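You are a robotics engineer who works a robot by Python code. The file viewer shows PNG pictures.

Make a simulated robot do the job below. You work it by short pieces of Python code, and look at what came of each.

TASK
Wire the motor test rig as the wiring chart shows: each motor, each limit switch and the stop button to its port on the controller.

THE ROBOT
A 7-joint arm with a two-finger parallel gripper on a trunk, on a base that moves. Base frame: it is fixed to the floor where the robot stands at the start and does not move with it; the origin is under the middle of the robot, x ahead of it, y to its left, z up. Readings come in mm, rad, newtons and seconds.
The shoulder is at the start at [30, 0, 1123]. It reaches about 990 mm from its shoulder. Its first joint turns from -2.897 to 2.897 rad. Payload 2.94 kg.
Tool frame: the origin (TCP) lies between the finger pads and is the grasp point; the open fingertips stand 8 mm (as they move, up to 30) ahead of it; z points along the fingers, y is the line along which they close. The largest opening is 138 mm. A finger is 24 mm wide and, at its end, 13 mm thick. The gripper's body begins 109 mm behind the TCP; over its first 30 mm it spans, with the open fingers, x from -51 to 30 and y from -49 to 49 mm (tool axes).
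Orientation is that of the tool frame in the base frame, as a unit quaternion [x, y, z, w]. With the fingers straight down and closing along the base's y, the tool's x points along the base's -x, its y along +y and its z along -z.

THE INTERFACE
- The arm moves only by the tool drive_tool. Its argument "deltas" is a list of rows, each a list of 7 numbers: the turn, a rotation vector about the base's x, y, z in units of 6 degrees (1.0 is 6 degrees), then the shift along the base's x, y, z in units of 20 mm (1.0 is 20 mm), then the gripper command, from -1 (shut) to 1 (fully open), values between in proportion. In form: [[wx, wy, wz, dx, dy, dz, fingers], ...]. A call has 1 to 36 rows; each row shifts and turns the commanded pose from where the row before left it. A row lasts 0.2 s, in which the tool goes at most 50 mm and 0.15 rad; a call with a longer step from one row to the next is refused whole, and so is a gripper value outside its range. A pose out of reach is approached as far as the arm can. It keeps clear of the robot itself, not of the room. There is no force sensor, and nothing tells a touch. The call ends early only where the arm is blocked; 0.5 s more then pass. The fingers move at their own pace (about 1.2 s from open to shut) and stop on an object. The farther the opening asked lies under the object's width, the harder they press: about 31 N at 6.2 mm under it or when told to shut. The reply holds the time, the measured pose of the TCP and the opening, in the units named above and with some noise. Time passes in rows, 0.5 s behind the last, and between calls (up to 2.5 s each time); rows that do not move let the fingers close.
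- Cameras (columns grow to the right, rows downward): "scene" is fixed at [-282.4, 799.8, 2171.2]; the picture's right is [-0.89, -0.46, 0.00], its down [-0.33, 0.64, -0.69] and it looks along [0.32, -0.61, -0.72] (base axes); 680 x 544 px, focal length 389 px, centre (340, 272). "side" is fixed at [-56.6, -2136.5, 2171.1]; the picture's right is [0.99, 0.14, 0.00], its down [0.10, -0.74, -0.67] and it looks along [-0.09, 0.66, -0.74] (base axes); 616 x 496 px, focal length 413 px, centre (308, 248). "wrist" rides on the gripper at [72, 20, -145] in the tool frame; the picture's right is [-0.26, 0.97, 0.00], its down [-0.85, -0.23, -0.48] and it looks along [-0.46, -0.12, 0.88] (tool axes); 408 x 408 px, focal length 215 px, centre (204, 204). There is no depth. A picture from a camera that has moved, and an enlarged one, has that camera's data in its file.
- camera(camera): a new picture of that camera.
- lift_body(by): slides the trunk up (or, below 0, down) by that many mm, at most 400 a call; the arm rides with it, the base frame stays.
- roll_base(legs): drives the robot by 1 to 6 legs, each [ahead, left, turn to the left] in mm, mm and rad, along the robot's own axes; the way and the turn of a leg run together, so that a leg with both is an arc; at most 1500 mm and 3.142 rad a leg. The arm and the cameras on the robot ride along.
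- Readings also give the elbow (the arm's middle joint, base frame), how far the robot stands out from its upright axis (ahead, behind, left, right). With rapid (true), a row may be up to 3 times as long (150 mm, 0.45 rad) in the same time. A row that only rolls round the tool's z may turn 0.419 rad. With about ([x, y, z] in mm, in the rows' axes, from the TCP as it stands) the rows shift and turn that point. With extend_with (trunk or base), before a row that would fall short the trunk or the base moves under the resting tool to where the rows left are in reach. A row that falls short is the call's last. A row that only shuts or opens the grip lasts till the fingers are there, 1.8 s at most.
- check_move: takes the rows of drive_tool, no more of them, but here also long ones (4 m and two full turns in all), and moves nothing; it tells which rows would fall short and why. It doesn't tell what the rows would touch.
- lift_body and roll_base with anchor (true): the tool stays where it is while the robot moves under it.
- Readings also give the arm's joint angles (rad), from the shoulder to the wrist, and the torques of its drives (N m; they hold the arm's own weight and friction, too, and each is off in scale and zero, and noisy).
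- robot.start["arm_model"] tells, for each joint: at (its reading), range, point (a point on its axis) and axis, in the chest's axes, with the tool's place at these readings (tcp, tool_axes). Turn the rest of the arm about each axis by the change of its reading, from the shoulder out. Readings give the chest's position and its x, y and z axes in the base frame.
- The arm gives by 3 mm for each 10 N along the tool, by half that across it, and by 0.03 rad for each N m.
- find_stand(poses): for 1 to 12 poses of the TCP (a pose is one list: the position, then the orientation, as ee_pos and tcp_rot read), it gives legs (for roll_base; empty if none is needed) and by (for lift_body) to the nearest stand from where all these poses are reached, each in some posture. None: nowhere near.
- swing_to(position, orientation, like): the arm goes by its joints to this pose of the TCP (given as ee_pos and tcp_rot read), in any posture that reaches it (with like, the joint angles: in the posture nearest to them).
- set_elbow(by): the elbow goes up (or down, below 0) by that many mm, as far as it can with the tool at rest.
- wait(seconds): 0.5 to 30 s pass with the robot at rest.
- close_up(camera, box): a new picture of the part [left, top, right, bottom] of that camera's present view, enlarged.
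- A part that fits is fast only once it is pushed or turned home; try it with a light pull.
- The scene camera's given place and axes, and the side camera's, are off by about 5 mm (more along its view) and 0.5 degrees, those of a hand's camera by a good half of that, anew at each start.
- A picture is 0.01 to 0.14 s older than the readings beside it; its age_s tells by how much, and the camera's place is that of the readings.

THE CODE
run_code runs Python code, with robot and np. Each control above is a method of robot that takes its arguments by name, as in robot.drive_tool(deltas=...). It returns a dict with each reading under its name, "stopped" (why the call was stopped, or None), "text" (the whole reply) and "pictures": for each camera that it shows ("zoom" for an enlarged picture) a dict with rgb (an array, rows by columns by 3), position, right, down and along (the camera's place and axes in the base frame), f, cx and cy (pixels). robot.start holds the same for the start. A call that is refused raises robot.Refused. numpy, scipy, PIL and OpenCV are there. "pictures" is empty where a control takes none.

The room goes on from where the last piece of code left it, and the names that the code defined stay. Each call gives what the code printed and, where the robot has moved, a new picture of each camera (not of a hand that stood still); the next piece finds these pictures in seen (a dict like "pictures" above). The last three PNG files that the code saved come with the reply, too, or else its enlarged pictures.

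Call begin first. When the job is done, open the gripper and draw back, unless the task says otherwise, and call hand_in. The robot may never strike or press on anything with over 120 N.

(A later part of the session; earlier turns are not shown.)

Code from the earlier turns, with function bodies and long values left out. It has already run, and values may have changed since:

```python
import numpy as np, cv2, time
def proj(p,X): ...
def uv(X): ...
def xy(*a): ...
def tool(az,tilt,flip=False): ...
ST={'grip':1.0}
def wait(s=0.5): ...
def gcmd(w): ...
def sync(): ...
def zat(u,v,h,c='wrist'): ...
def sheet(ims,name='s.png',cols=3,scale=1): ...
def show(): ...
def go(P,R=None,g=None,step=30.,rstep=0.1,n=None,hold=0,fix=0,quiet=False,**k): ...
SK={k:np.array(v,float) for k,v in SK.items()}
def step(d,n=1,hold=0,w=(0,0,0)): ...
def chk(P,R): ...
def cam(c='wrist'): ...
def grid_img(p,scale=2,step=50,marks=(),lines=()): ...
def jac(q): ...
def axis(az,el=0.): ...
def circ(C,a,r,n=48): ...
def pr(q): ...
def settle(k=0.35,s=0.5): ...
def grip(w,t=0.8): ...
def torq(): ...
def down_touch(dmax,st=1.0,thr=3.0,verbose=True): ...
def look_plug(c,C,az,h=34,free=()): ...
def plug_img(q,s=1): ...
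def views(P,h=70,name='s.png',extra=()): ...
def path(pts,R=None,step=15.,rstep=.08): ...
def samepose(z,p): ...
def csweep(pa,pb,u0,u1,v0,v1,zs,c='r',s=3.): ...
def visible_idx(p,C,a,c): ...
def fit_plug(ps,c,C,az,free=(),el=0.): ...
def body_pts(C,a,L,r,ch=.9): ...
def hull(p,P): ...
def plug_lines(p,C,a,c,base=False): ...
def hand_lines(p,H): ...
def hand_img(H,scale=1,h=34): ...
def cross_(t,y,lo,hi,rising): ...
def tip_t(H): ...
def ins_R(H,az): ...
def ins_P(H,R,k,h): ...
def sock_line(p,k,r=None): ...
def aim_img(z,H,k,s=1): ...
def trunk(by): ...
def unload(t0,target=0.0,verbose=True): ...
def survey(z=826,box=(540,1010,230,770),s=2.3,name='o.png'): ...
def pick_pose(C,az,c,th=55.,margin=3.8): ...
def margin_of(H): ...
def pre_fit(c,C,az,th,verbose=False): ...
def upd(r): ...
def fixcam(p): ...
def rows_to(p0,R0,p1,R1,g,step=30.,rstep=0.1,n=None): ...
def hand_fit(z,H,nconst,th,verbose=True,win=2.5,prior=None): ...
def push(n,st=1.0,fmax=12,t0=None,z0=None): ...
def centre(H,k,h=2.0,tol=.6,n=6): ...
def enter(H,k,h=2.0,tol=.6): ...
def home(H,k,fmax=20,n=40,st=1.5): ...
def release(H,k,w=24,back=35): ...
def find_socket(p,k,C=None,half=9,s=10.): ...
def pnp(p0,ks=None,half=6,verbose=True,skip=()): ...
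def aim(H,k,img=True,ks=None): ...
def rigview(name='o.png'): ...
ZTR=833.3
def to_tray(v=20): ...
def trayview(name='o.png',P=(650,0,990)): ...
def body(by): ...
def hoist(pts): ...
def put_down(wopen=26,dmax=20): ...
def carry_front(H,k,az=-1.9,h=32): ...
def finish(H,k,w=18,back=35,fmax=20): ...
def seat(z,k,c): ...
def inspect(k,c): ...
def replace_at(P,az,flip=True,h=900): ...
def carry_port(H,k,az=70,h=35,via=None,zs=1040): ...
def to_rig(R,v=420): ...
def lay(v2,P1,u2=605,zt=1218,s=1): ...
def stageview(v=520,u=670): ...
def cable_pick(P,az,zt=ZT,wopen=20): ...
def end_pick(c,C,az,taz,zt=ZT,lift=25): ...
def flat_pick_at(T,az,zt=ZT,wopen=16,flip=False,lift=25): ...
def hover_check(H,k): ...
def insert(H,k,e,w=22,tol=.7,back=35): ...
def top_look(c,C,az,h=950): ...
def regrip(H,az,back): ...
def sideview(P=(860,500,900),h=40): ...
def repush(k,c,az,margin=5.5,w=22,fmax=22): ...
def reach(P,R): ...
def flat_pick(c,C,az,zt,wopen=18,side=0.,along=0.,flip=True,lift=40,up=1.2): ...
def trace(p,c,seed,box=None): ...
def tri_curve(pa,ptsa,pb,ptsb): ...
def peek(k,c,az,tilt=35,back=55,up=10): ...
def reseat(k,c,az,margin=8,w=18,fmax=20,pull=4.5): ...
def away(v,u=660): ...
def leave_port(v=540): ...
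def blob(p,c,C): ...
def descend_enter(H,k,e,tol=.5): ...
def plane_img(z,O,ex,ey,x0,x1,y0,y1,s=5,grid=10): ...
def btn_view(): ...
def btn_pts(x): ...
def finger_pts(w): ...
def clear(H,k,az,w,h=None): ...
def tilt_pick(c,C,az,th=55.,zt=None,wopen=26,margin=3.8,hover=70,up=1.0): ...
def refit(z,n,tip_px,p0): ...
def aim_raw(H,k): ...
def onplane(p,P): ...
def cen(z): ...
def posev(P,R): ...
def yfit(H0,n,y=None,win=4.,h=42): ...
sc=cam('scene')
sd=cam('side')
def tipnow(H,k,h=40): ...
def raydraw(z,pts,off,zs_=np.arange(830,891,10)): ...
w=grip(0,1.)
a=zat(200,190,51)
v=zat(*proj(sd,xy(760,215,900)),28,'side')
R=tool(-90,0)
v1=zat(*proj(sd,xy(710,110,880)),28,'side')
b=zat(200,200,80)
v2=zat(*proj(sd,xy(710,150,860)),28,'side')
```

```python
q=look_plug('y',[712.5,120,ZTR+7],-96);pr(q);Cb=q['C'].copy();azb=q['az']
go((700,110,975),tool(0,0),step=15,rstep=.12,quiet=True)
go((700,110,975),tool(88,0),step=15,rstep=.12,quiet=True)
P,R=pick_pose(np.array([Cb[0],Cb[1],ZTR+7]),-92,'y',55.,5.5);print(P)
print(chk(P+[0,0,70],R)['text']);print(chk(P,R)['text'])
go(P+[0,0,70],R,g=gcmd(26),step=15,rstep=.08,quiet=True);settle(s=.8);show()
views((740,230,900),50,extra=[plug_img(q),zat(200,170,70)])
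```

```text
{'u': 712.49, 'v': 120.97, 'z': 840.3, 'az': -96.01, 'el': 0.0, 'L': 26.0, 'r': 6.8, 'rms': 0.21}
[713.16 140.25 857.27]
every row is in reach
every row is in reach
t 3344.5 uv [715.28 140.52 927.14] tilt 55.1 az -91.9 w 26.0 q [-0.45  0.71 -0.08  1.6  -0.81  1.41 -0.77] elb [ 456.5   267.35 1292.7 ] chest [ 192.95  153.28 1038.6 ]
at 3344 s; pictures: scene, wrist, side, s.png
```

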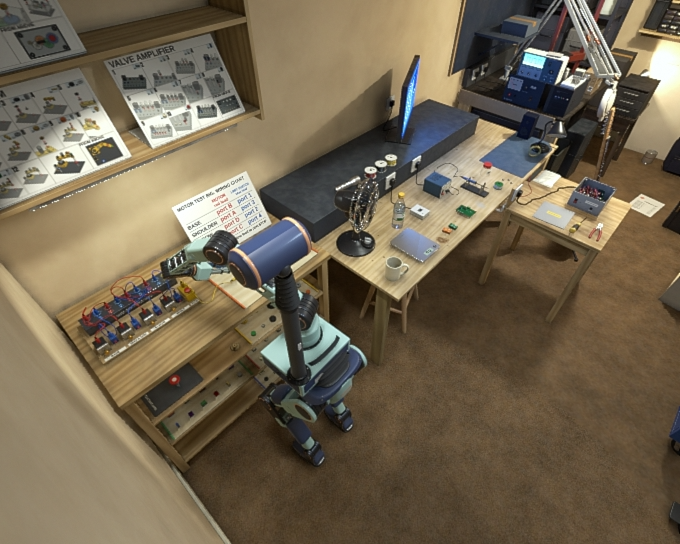

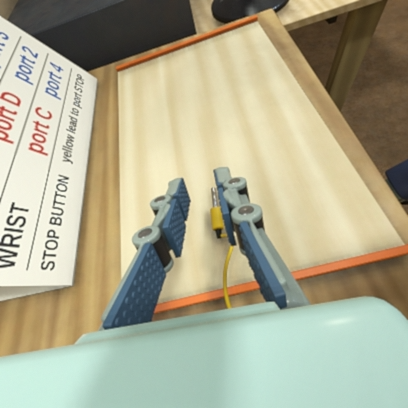

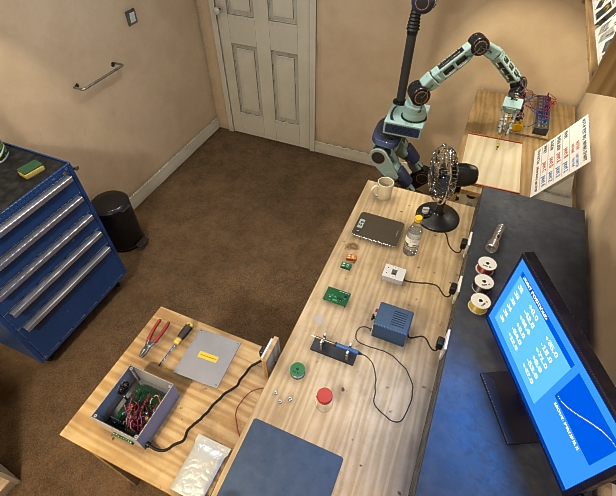

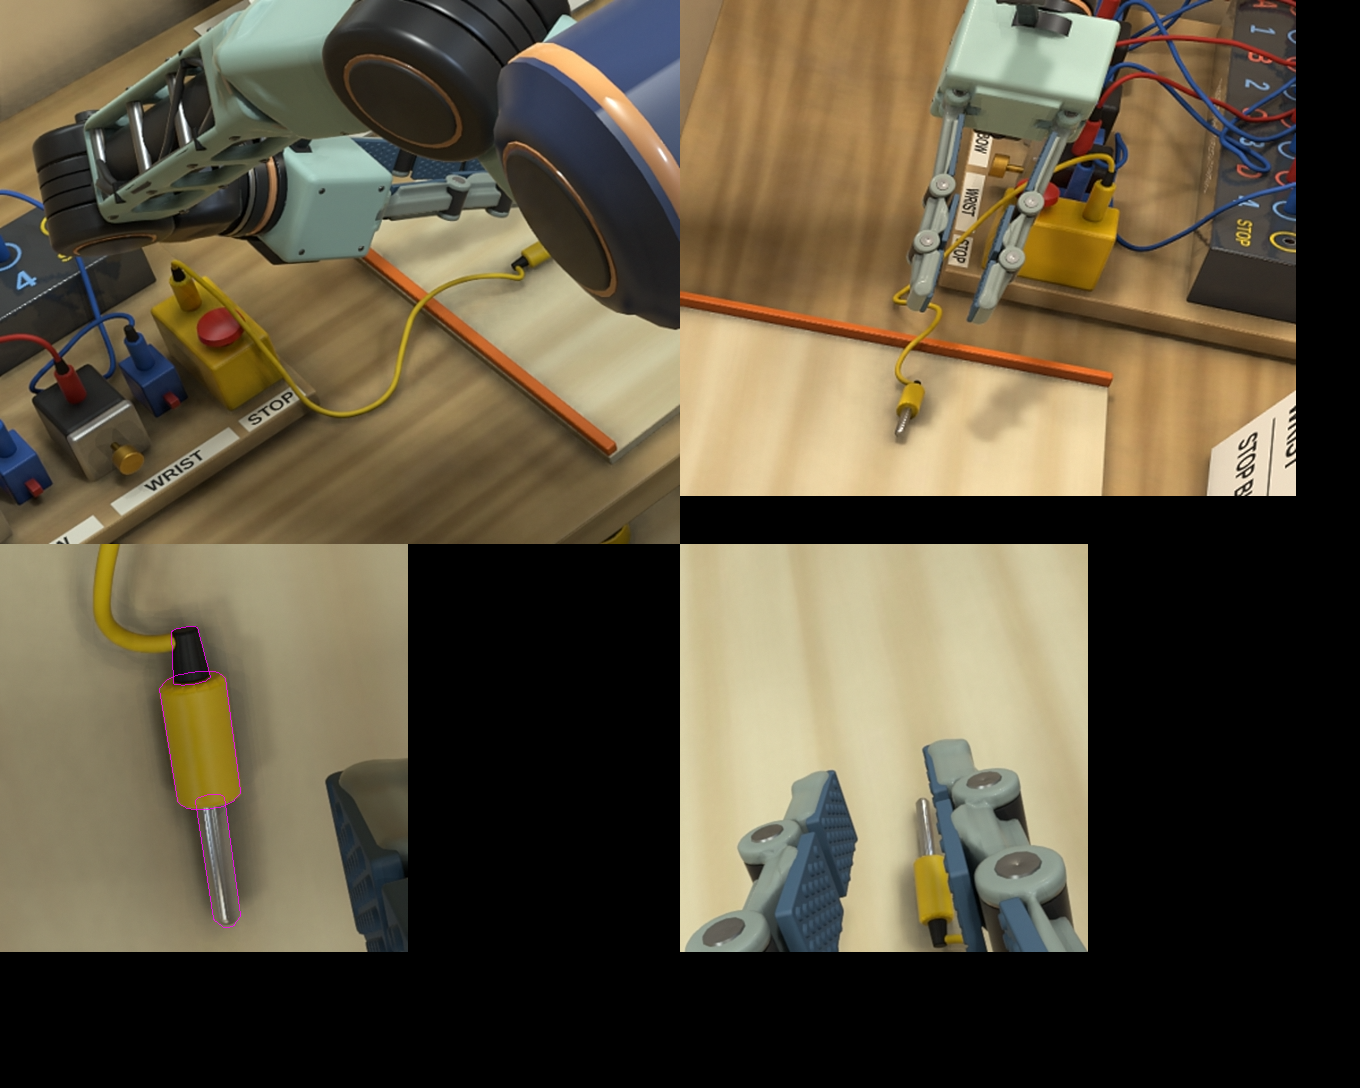

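```python
HB=tilt_pick('y',Cb,-94.,zt=ZTR,wopen=24,margin=4.5,hover=45,up=1.0);print(HB)
```

```text
hover: daz -2.0 shift [-1.15  1.57  0.  ] rms 0.47
 down: hit True z 855.2 (plan 857.3) along -0.9 side -0.7 pitch -0.6
 width 13.9 n by touch -16.7 by pose -15.7
 hand C [-3.02  0.   24.32] pitch -0.7 res [ 0. -0. -0.] edge [23.2  5.5  1.3] wt [1. 1. 0.]
 margin 4.5
{'C': array([-3.02,  0.  , 24.32]), 'a': array([0.56, 0.  , 0.83]), 'c': 'y', 'n': np.float64(-16.42433078348756), 'th': 55.0}
at 3358 s; pictures: scene, wrist, side, s.png
```

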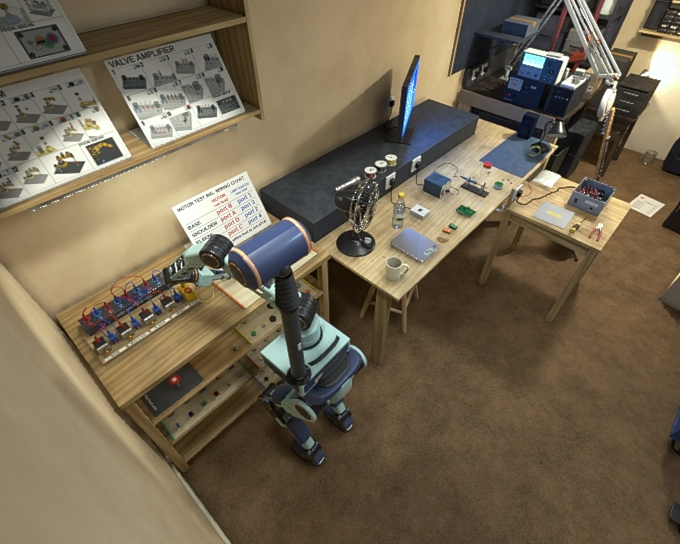

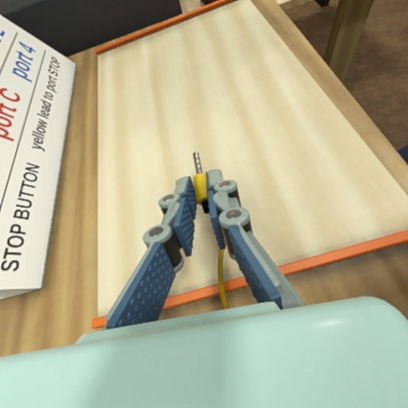

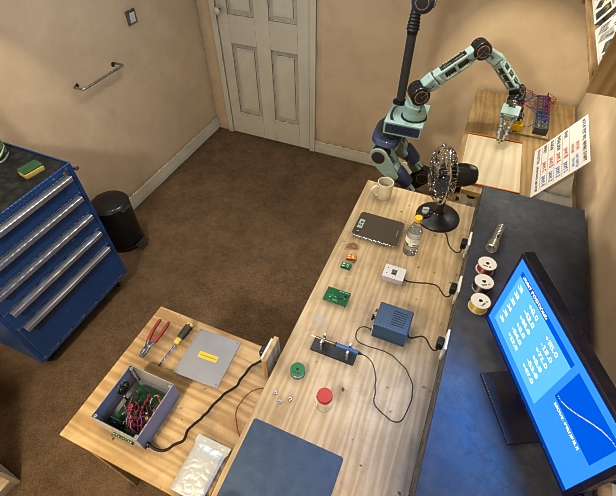

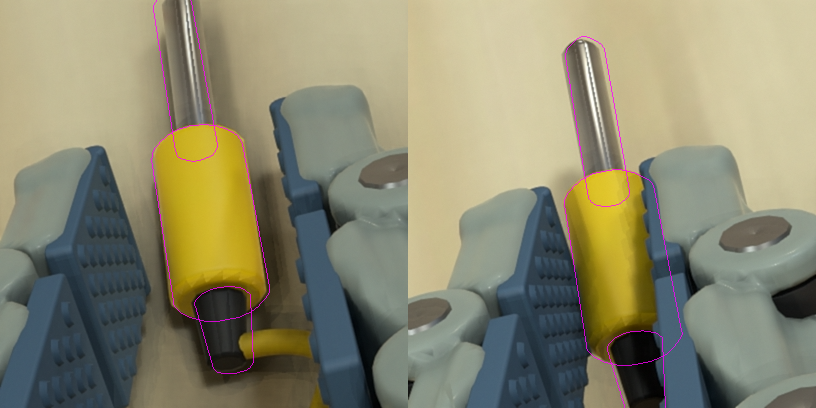

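```python
def ray(p,px): 
    d=np.array(p['along'])+np.array(p['right'])*(px[0]-p['cx'])/p['f']+np.array(p['down'])*(px[1]-p['cy'])/p['f'];return np.array(p['position'],float),d/np.linalg.norm(d)
def tri2(a,b):
    A=np.zeros((3,3));B=np.zeros(3)
    for o,d in (a,b): M=np.eye(3)-np.outer(d,d);A+=M;B+=M@o
    return uv(np.linalg.solve(A,B))
print('chart top-left',tri2(ray(sc,(171,209)),ray(sd,(590,115))))
HB2,z=yfit(HB,HB['n'],win=2.5,h=46)
for az in (80,90,100):
    R=ins_R(HB,az);print(az,chk((790,200,990),R)['text'],'|',chk(ins_P(HB,R,'STOP',30),R)['text'])
sheet([grid_img(z,2,0,lines=hand_lines(z,HB2))])
```

```text
chart top-left [1064.73  133.92 1089.88]
 hand C [-3.02  0.   24.32] pitch -0.7 res [ 0. -0. -0.] edge [20.3  5.3  1.6] wt [1. 1. 0.]
 margin 4.5
80 every row is in reach | every row is in reach
90 every row is in reach | would fall short: row 16 (row 16: the arm is stretched; short by 20.0 mm and 0.105 rad; the last pose is in reach with the trunk moved by 100.0 mm; with extend_with the robot looks for a place from which the rows are in reach)
100 every row is in reach | would fall short: row 14, 15, 16 (row 14: the arm is stretched; short by 20.0 mm and 0.105 rad; no clear posture reaches the last pose from here; it does with the base 100.0 mm ahead and 0.0 to the left; it does with the tool turned by [-0.035, -0.436, -0.297] rad about the base axes; with extend_with the robot looks for a place from which the rows are in reach)
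at 3358 s; pictures: scene, wrist, side, s.png
```

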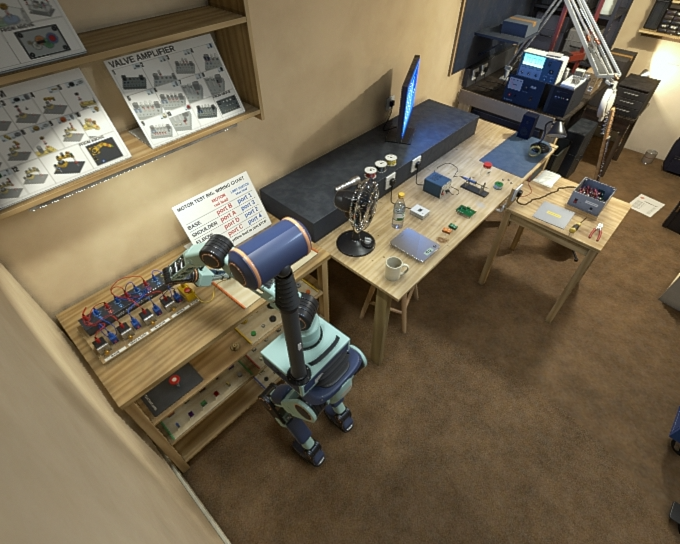

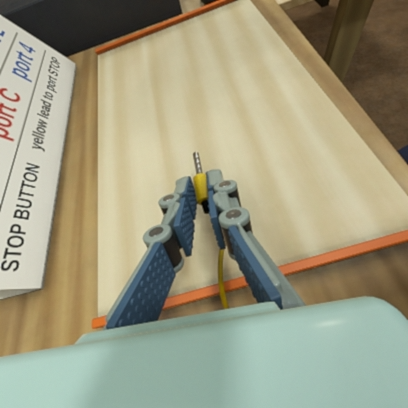

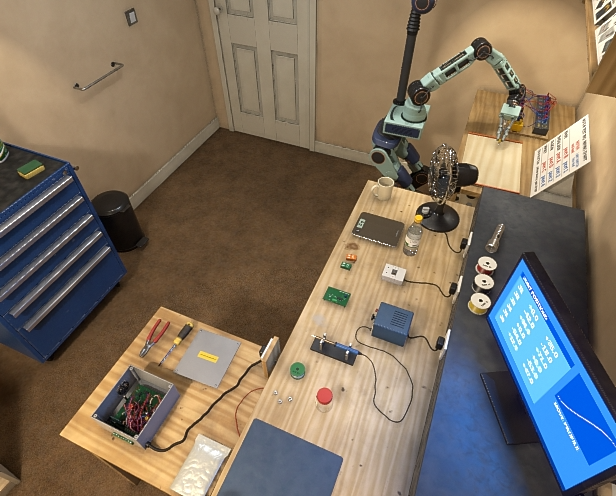

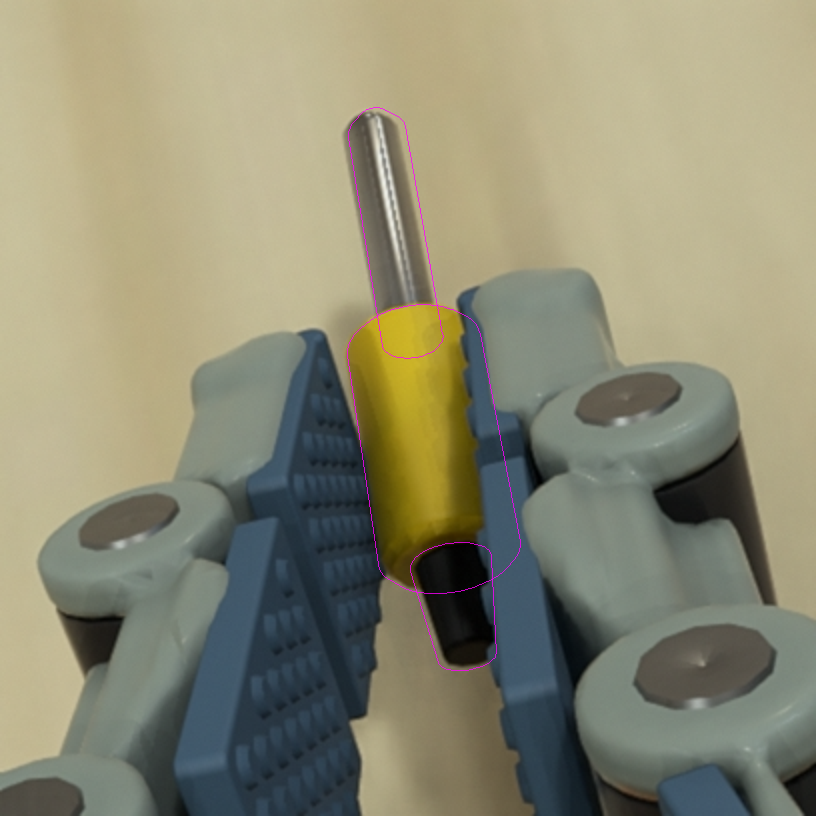

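```python
HB['a']=HB['a']+np.array([0,-.01,0]);HB['a']/=np.linalg.norm(HB['a'])
R=ins_R(HB,86);sync()
go((720,150,950),step=10,quiet=True)
go((775,225,985),R,step=10,rstep=.07,quiet=True);wait(.6);show()
trunk(85);wait(.6);sync();show()
T=ins_P(HB,R,'STOP',35);print(T,chk(T,R)['text'],chk(ins_P(HB,R,'STOP',-35),R)['text'])
p=cam();z=zat(200,185,46);H1=hand_fit(z,HB,HB['n'],55.)
views((800,280,900),50,extra=[p,grid_img(z,1,0,lines=hand_lines(z,HB))])
```

```text
t 3365.3 uv [772.33 225.72 982.09] tilt 34.5 az 85.4 w 13.9 q [ 0.4   0.56  0.35  1.49  0.46  1.17 -1.78] elb [ 431.56   79.54 1328.1 ] chest [ 192.95  153.28 1038.6 ]
t 3368.5 uv [772.46 225.64 982.29] tilt 34.5 az 85.4 w 13.9 q [ 0.39  0.67  0.33  1.57  0.47  1.01 -1.89] elb [ 459.85   70.91 1385.7 ] chest [ 193.17  153.23 1121.5 ]
[930.57 320.81 980.77] every row is in reach every row is in reach
 hand C [-3.09  0.   24.22] pitch -0.2 res [-0.  0.  0.] edge [12.1 13.   3.8] wt [1. 1. 0.]
at 3368 s; pictures: scene, wrist, side, s.png
```

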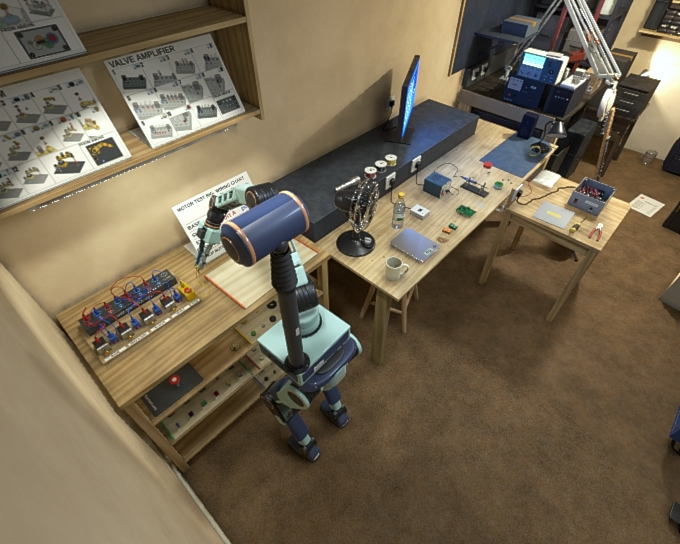

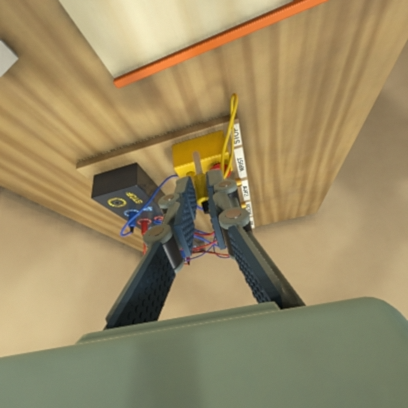

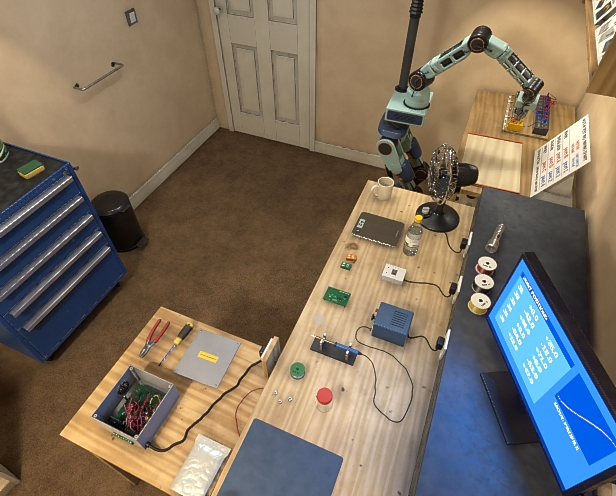

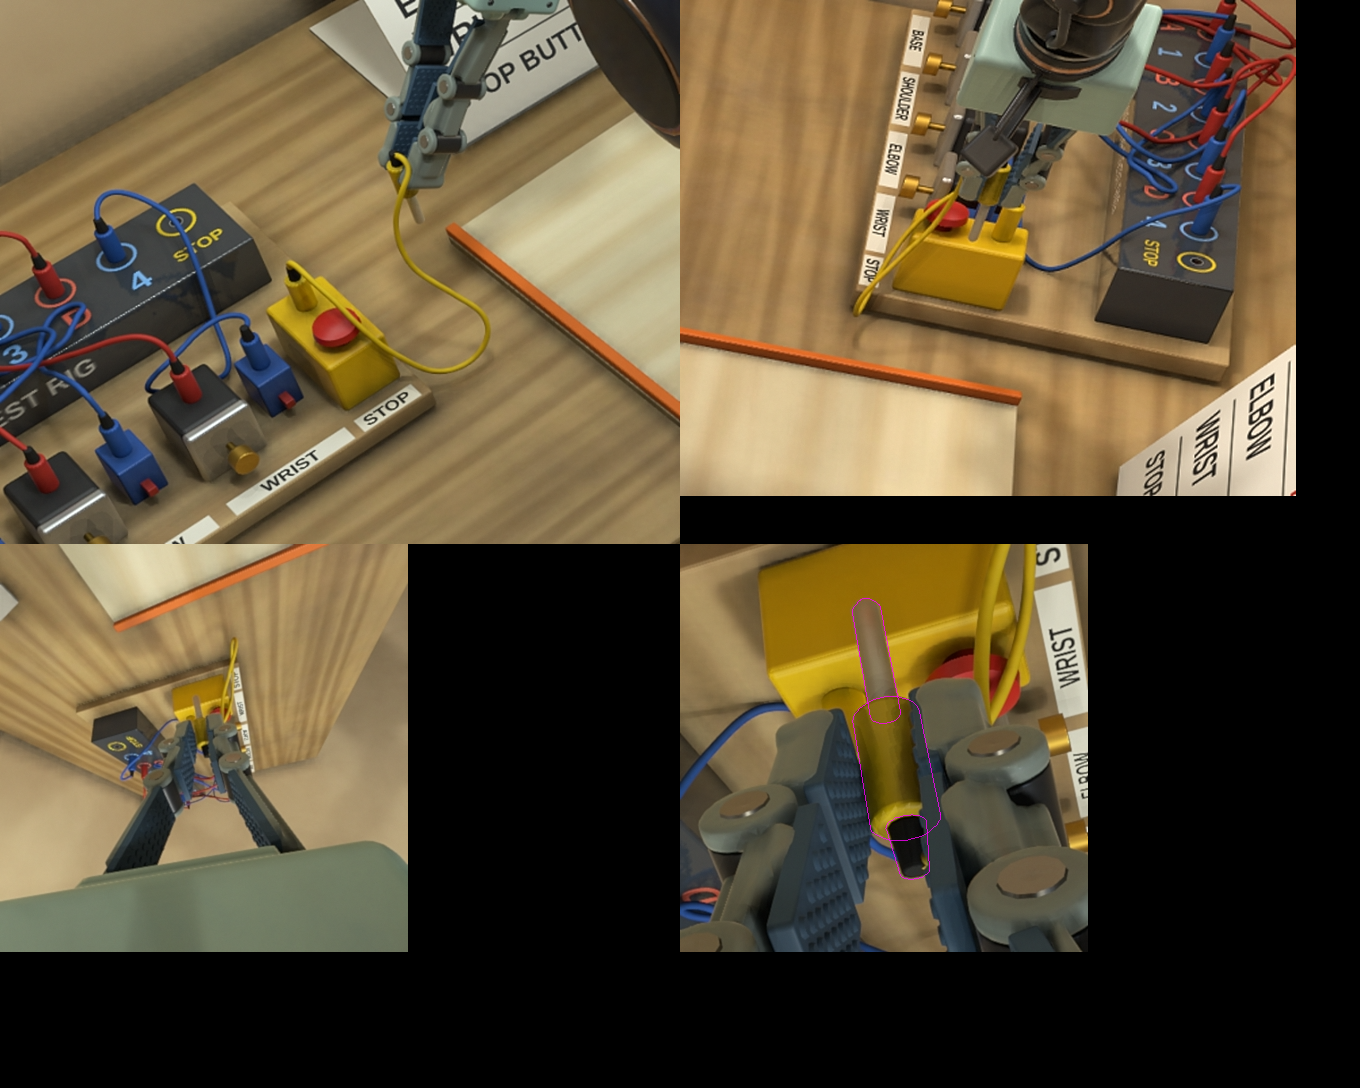

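```python
path([(860,225,985),(915,260,985),T-[0,8,0]],step=8);settle(s=1.);show()
p=cam();e,s_=aim_raw(HB,'STOP');z=zat(*proj(p,xy(SK['STOP']+[0,0,14])),50)
views((870,310,890),45,extra=[p,aim_img(z,HB,'STOP')])
```

```text
t 3375.3 uv [930.47 312.84 981.18] tilt 34.3 az 85.4 w 13.9 q [ 0.08  1.17  0.27  0.59  0.35  1.34 -1.54] elb [ 566.75  136.68 1233.1 ] chest [ 193.17  153.23 1121.5 ]
 raw tip-hole [-0.4  -8.9  34.71] score 0.83 hole [1.13 1.23 0.  ]
at 3375 s; pictures: scene, wrist, side, s.png
```

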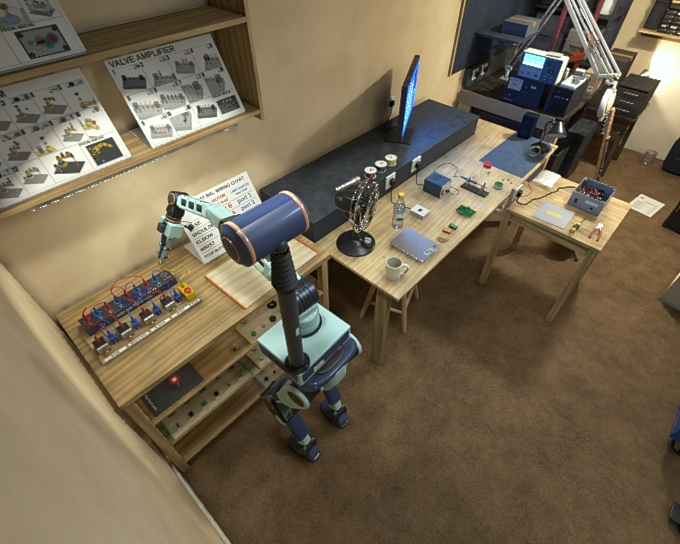

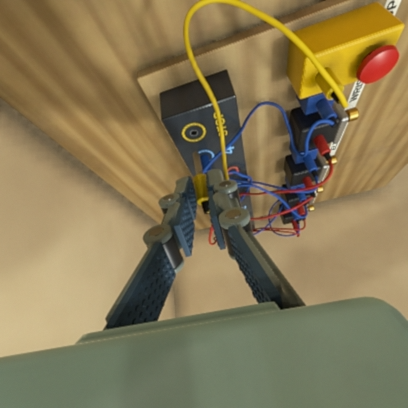

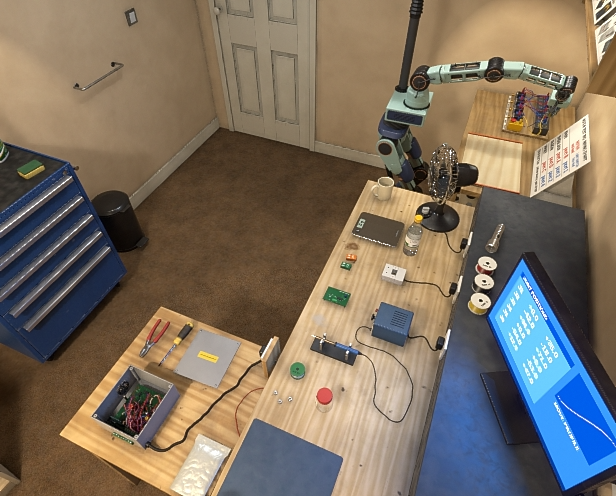

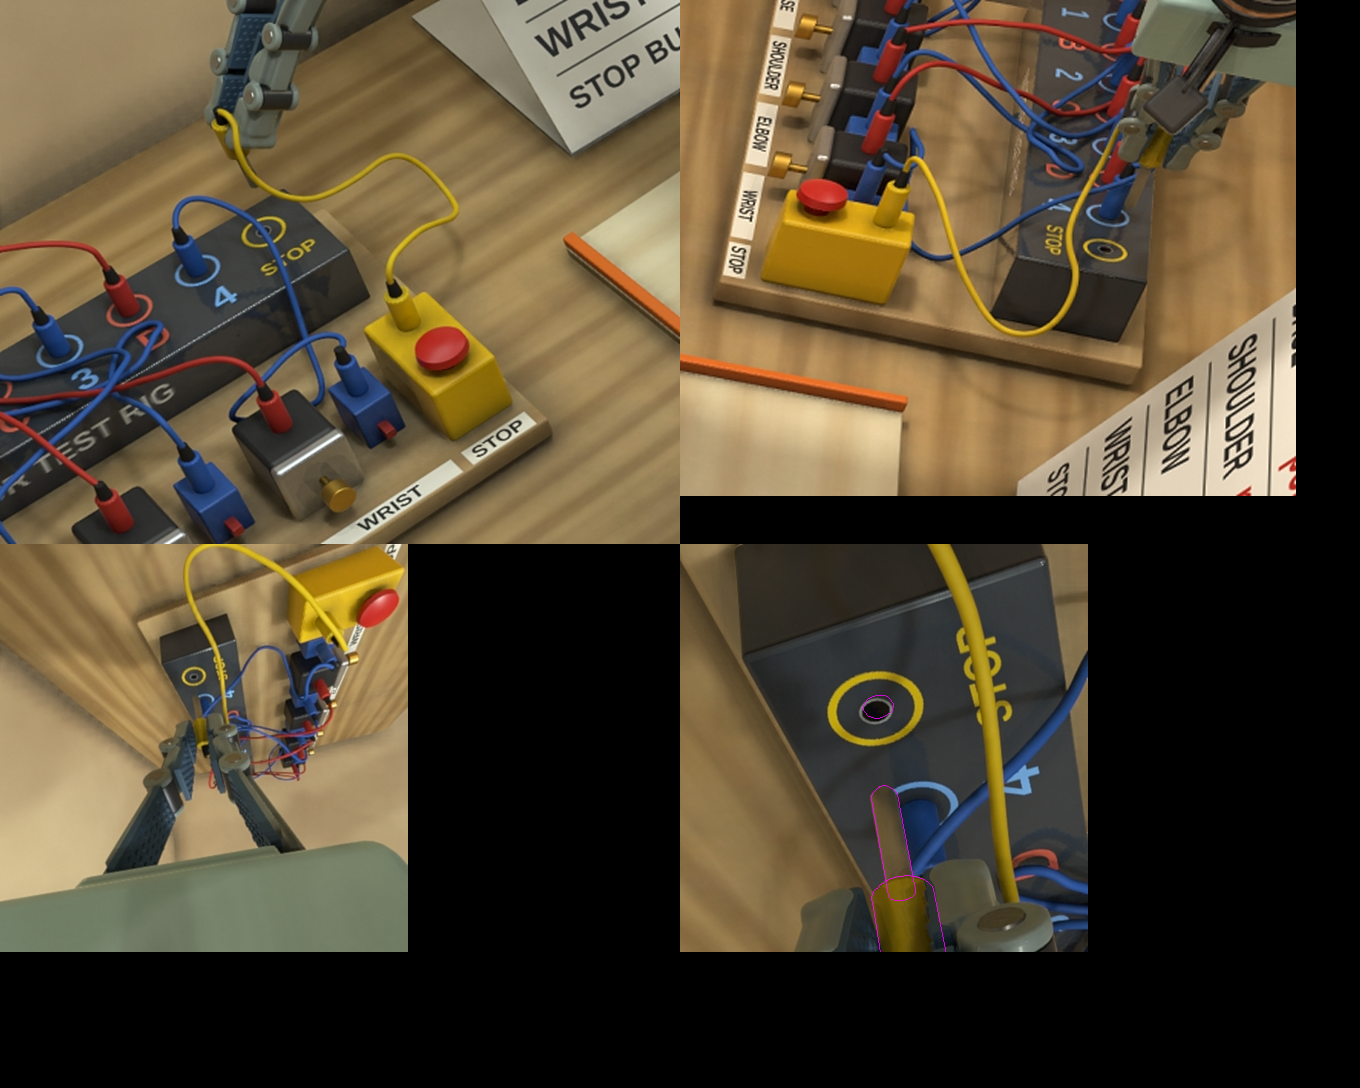

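```python
step(-e+[9,0,6],n=6);wait(.8)
e,s_=aim_raw(HB,'STOP')
hit,f=down_touch(12,.8,thr=2.5);wait(.5)
p=cam();z=zat(*proj(p,xy(SK['STOP']+[4,0,8])),34);tip=uv(z['tcp']+z['Rt']@tip_t(HB));print('tip',tip,'surface',SK['STOP'][2],f)
e,s_=aim_raw(HB,'STOP');ztouch=z;tiptouch=tip
im0=aim_img(z,HB,'STOP');v=zat(*proj(sc,xy(932,337,905)),20,'scene');sheet([im0,v],cols=2)
step((0,0,5));wait(.6);e,s_=aim_raw(HB,'STOP')
```

```text
raw tip-hole [9.56 1.46 6.19] score 0.86 hole [ 0.79 -0.05  0.  ]
 touch [(951.4, 952.4, 0.3), (950.6, 950.3, 0.4), (949.8, 950.3, 0.2), (949.0, 948.7, 0.3), (948.2, 948.7, 0.4), (947.4, 948.7, 0.1), (946.6, 947.4, -0.3), (945.8, 946.8, -0.1), (945.0, 946.7, -2.1), (944.2, 946.6, -5.2)]
tip [942.21 339.24 886.03] surface 884.6951958684296 [ 2.25 -0.42 -5.22]
 raw tip-hole [8.74 0.66 1.33] score 0.86 hole [1.34 1.63 0.  ]
 raw tip-hole [9.27 1.25 3.67] score 0.86 hole [1.48 0.83 0.  ]
at 3389 s; pictures: scene, wrist, side, s.png
```

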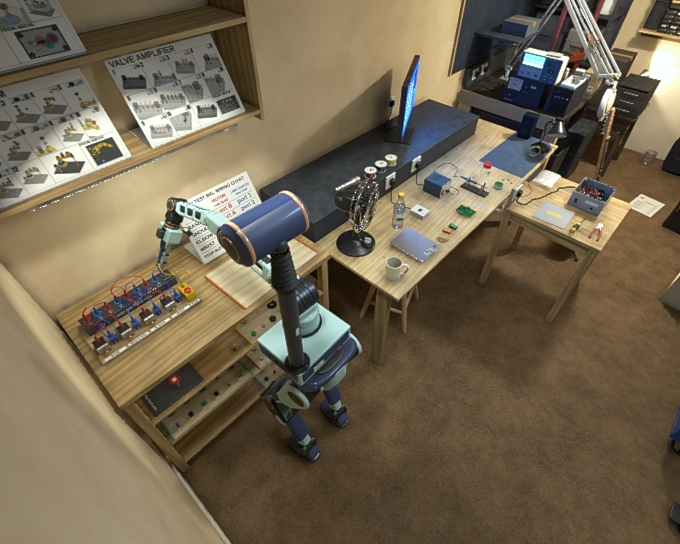

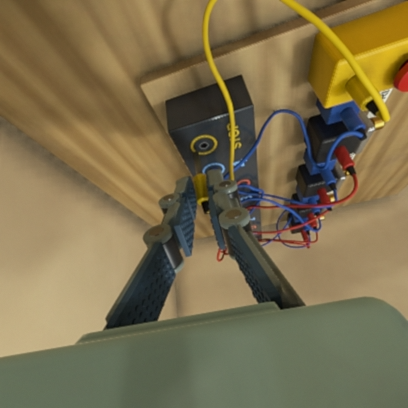

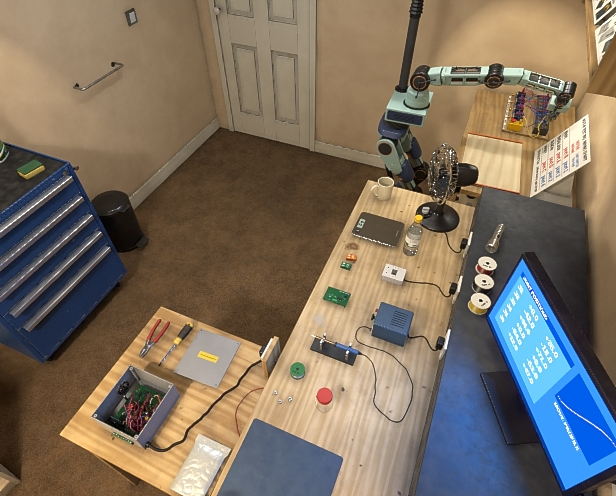

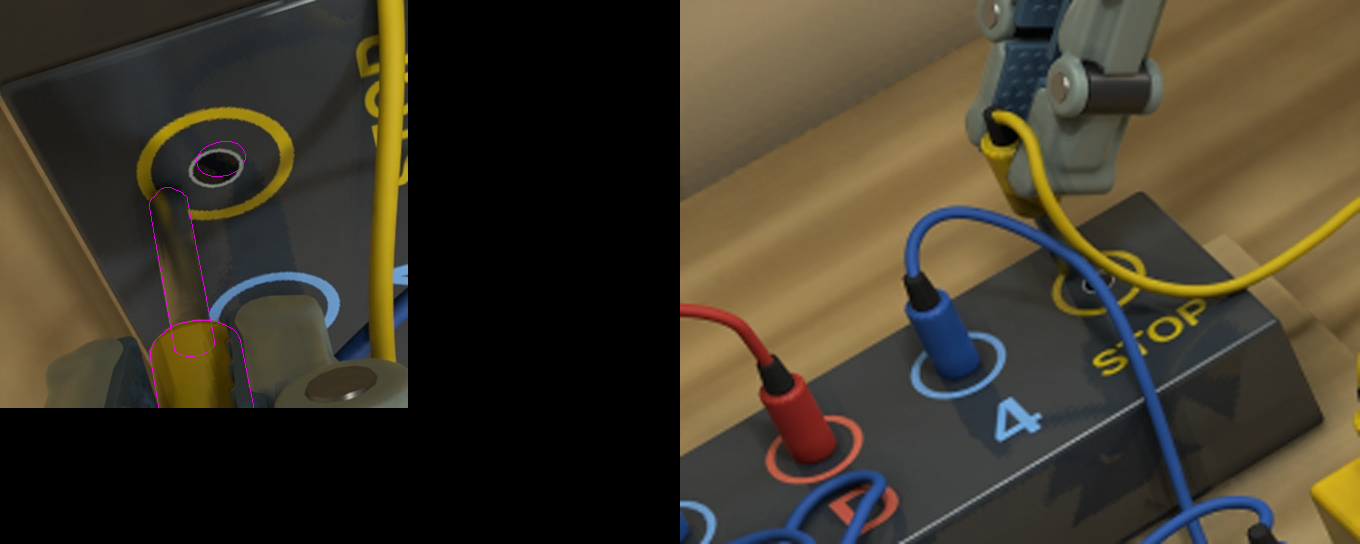

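```python
cpos=np.array(ztouch['position']);tw=xy(tiptouch);d_=tw-cpos;k_=(SK['STOP'][2]-tiptouch[2])/d_[2];sh=d_*k_;print('shift',uv(sh))
HB0=dict(HB);HB=dict(HB);HB['C']=HB['C']+ztouch['Rt'].T@sh
e,s_=aim_raw(HB,'STOP')
step(-e+[0,0,2.5],n=3);wait(.7)
for i in range(7):
    e,s_=aim_raw(HB,'STOP')
    if s_<.65: print('low score');break
    if np.hypot(*e[:2])<.5: break
    step(np.r_[-e[:2]*.7,0]);wait(.6)
t0=torq();z0=uv(ST['p']);ST['t0']=t0;ST['z0']=z0
if np.hypot(*e[:2])<.8 and s_>=.65:
    push(10,1.,5.5,t0,z0)
z=tipnow(HB,'STOP',34)
v=zat(*proj(sc,xy(932,337,905)),20,'scene');sheet([aim_img(z,HB,'STOP'),v],cols=2)
```

```text
shift [ 0.32  1.48 -1.33]
 raw tip-hole [9.59 2.73 2.33] score 0.86 hole [1.48 0.83 0.  ]
 raw tip-hole [0.45 0.98 2.15] score 0.75 hole [0.08 0.86 0.  ]
 raw tip-hole [ 0.24 -1.17  2.85] score 0.69 hole [1.07 0.7  0.  ]
 raw tip-hole [-0.44 -0.38  2.8 ] score 0.71 hole [1.27 1.27 0.  ]
 raw tip-hole [-0.45 -0.4   2.8 ] score 0.71 hole [1.27 1.29 0.  ]
 raw tip-hole [0.42 0.72 2.27] score 0.74 hole [0.87 1.27 0.  ]
 raw tip-hole [ 0.21 -1.27  3.76] score 0.72 hole [0.83 0.71 0.  ]
 raw tip-hole [ 0.12 -0.48  4.22] score 0.75 hole [0.99 2.23 0.  ]
  down/force 3.0/-0.1 2.8/-0.0 5.7/0.0 6.2/-0.1 6.7/0.5 6.7/0.8 9.9/0.1 10.1/-0.1 12.6/0.6 12.6/0.5 F [-2.07  2.   -0.55]
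 tip-socket [-0.07  2.1  -7.06] F [-2.07  2.   -0.55]
at 3407 s; pictures: scene, wrist, side, s.png
```

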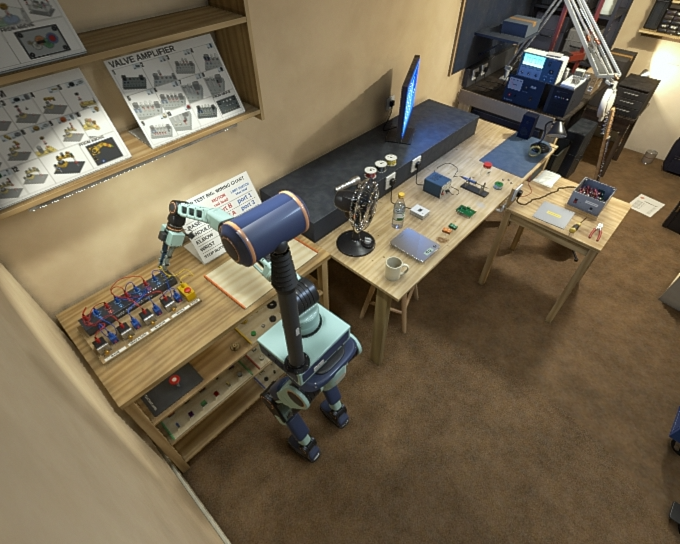

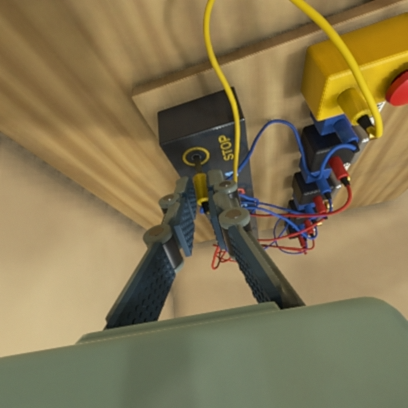

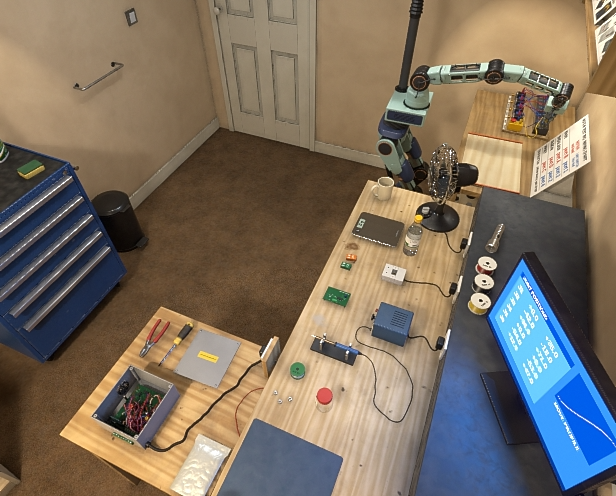

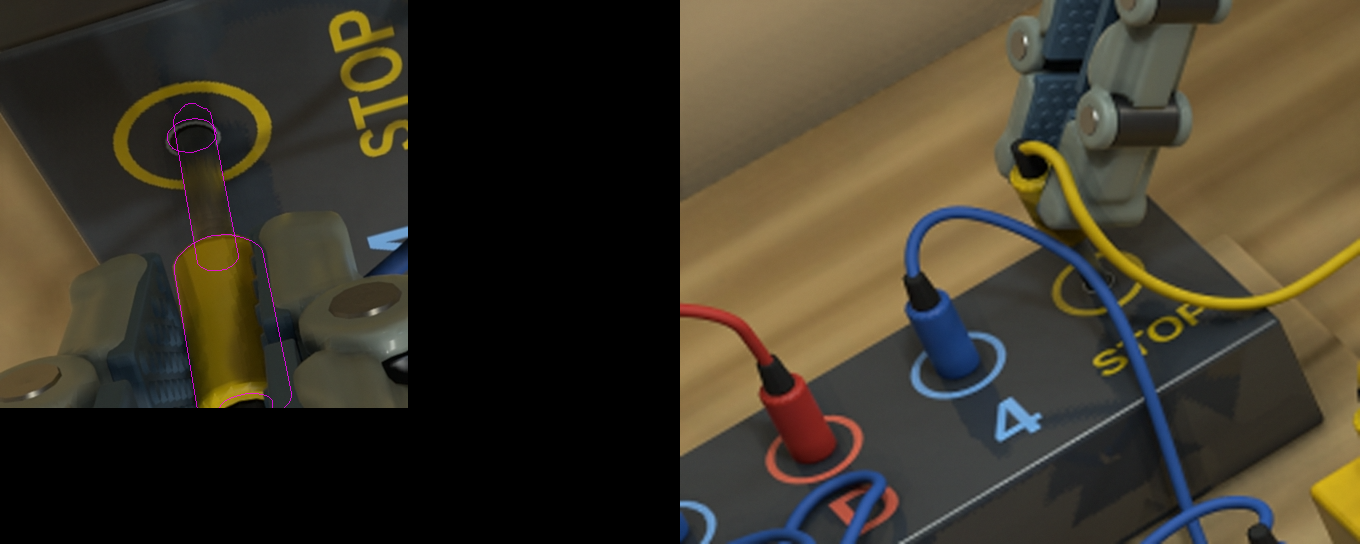

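```python
push(36,1.25,19,t0,z0)
z=tipnow(HB,'STOP',38);H3=hand_fit(z,HB0,HB0['n'],55.)
v=zat(*proj(sc,xy(932,337,905)),20,'scene');sheet([aim_img(z,HB,'STOP'),v],cols=2)
```

```text
down/force 14.3/0.7 14.0/0.9 14.1/2.4 14.8/3.6 15.5/4.3 15.9/4.6 17.0/5.8 18.8/5.0 20.3/5.1 20.2/5.1 21.9/5.1 21.9/6.8 22.3/8.6 22.7/9.3 25.0/10.3 25.2/10.8 25.1/11.9 25.5/13.1 27.1/10.4 29.6/10.4 30.8/10.8 31.8/10.4 33.7/10.3 34.2/10.1 34.7/10.8 34.7/12.1 34.8/13.6 34.9/16.2 35.0/17.5 35.1/18.5 35.1/20.3 F [  0.21   1.42 -20.31]
 tip-socket [  2.49   1.31 -30.06] F [  0.21   1.42 -20.31]
 hand C [-3.18  0.   24.09] pitch 0.4 res [-0.  0. -0.] edge [5.1 7.1 2.1] wt [1. 1. 0.]
at 3436 s; pictures: scene, wrist, side, s.png
```

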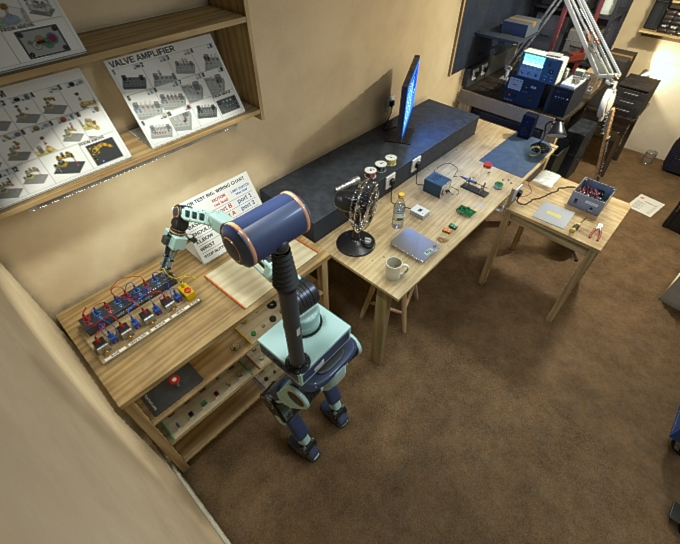

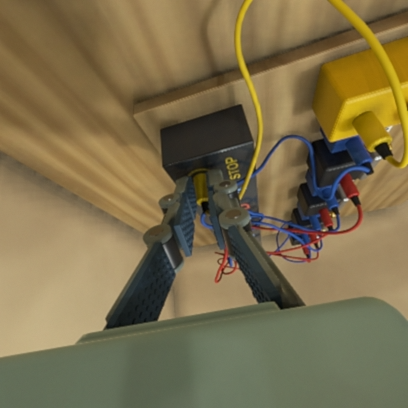

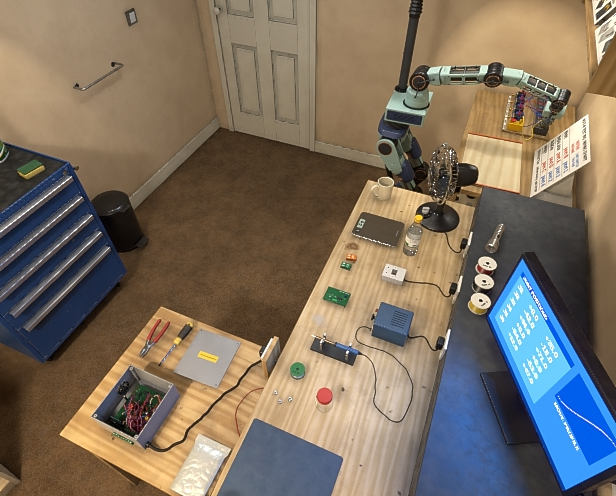

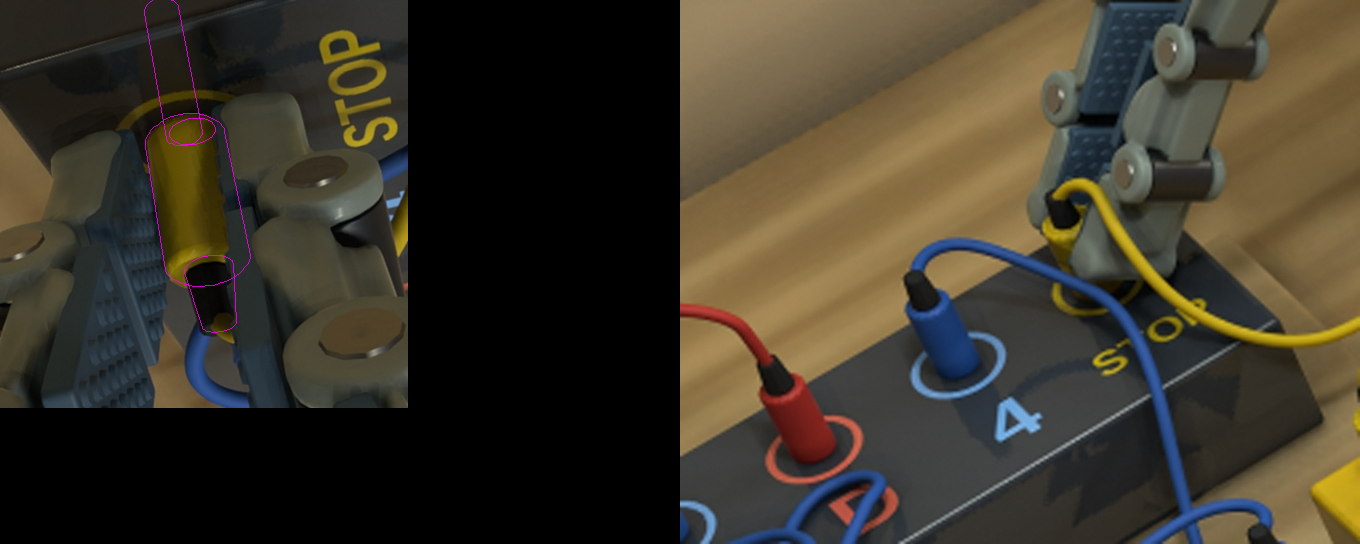

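```python
unload(t0,0);z=tipnow(HB,'STOP');unload(t0,4.5);z=tipnow(HB,'STOP');unload(t0,-4);z=tipnow(HB,'STOP')
print(grip(20,.8));zt=uv(ST['R'][:,2]);step(-zt*15+[0,0,3],n=3);step(-zt*30+[0,0,5],n=5);wait(.8);sync()
i1,z1=inspect('STOP','y')
v=zat(*proj(sc,xy(900,337,905)),28,'scene');sheet([i1,z1,v],cols=2)
```

```text
F [-3.75  1.42  0.3 ] meas [931.49 320.18 917.29]
 tip-socket [  1.94   0.93 -29.46] F [-3.75  1.42  0.3 ]
  F [-4.19  1.27  4.2 ] meas [931.5  320.16 917.38]
 tip-socket [  1.93   0.48 -29.82] F [-4.19  1.27  4.2 ]
  F [-5.56  0.49 -4.14] meas [931.16 319.89 917.19]
 tip-socket [  2.03   0.68 -29.88] F [-5.56  0.49 -4.14]
19.6
 seat gap (edge strength) STOP [(0.83, 9.2), (1.35, 13.2)] n 0 rms 0.00
at 3449 s; pictures: scene, wrist, side, s.png
```

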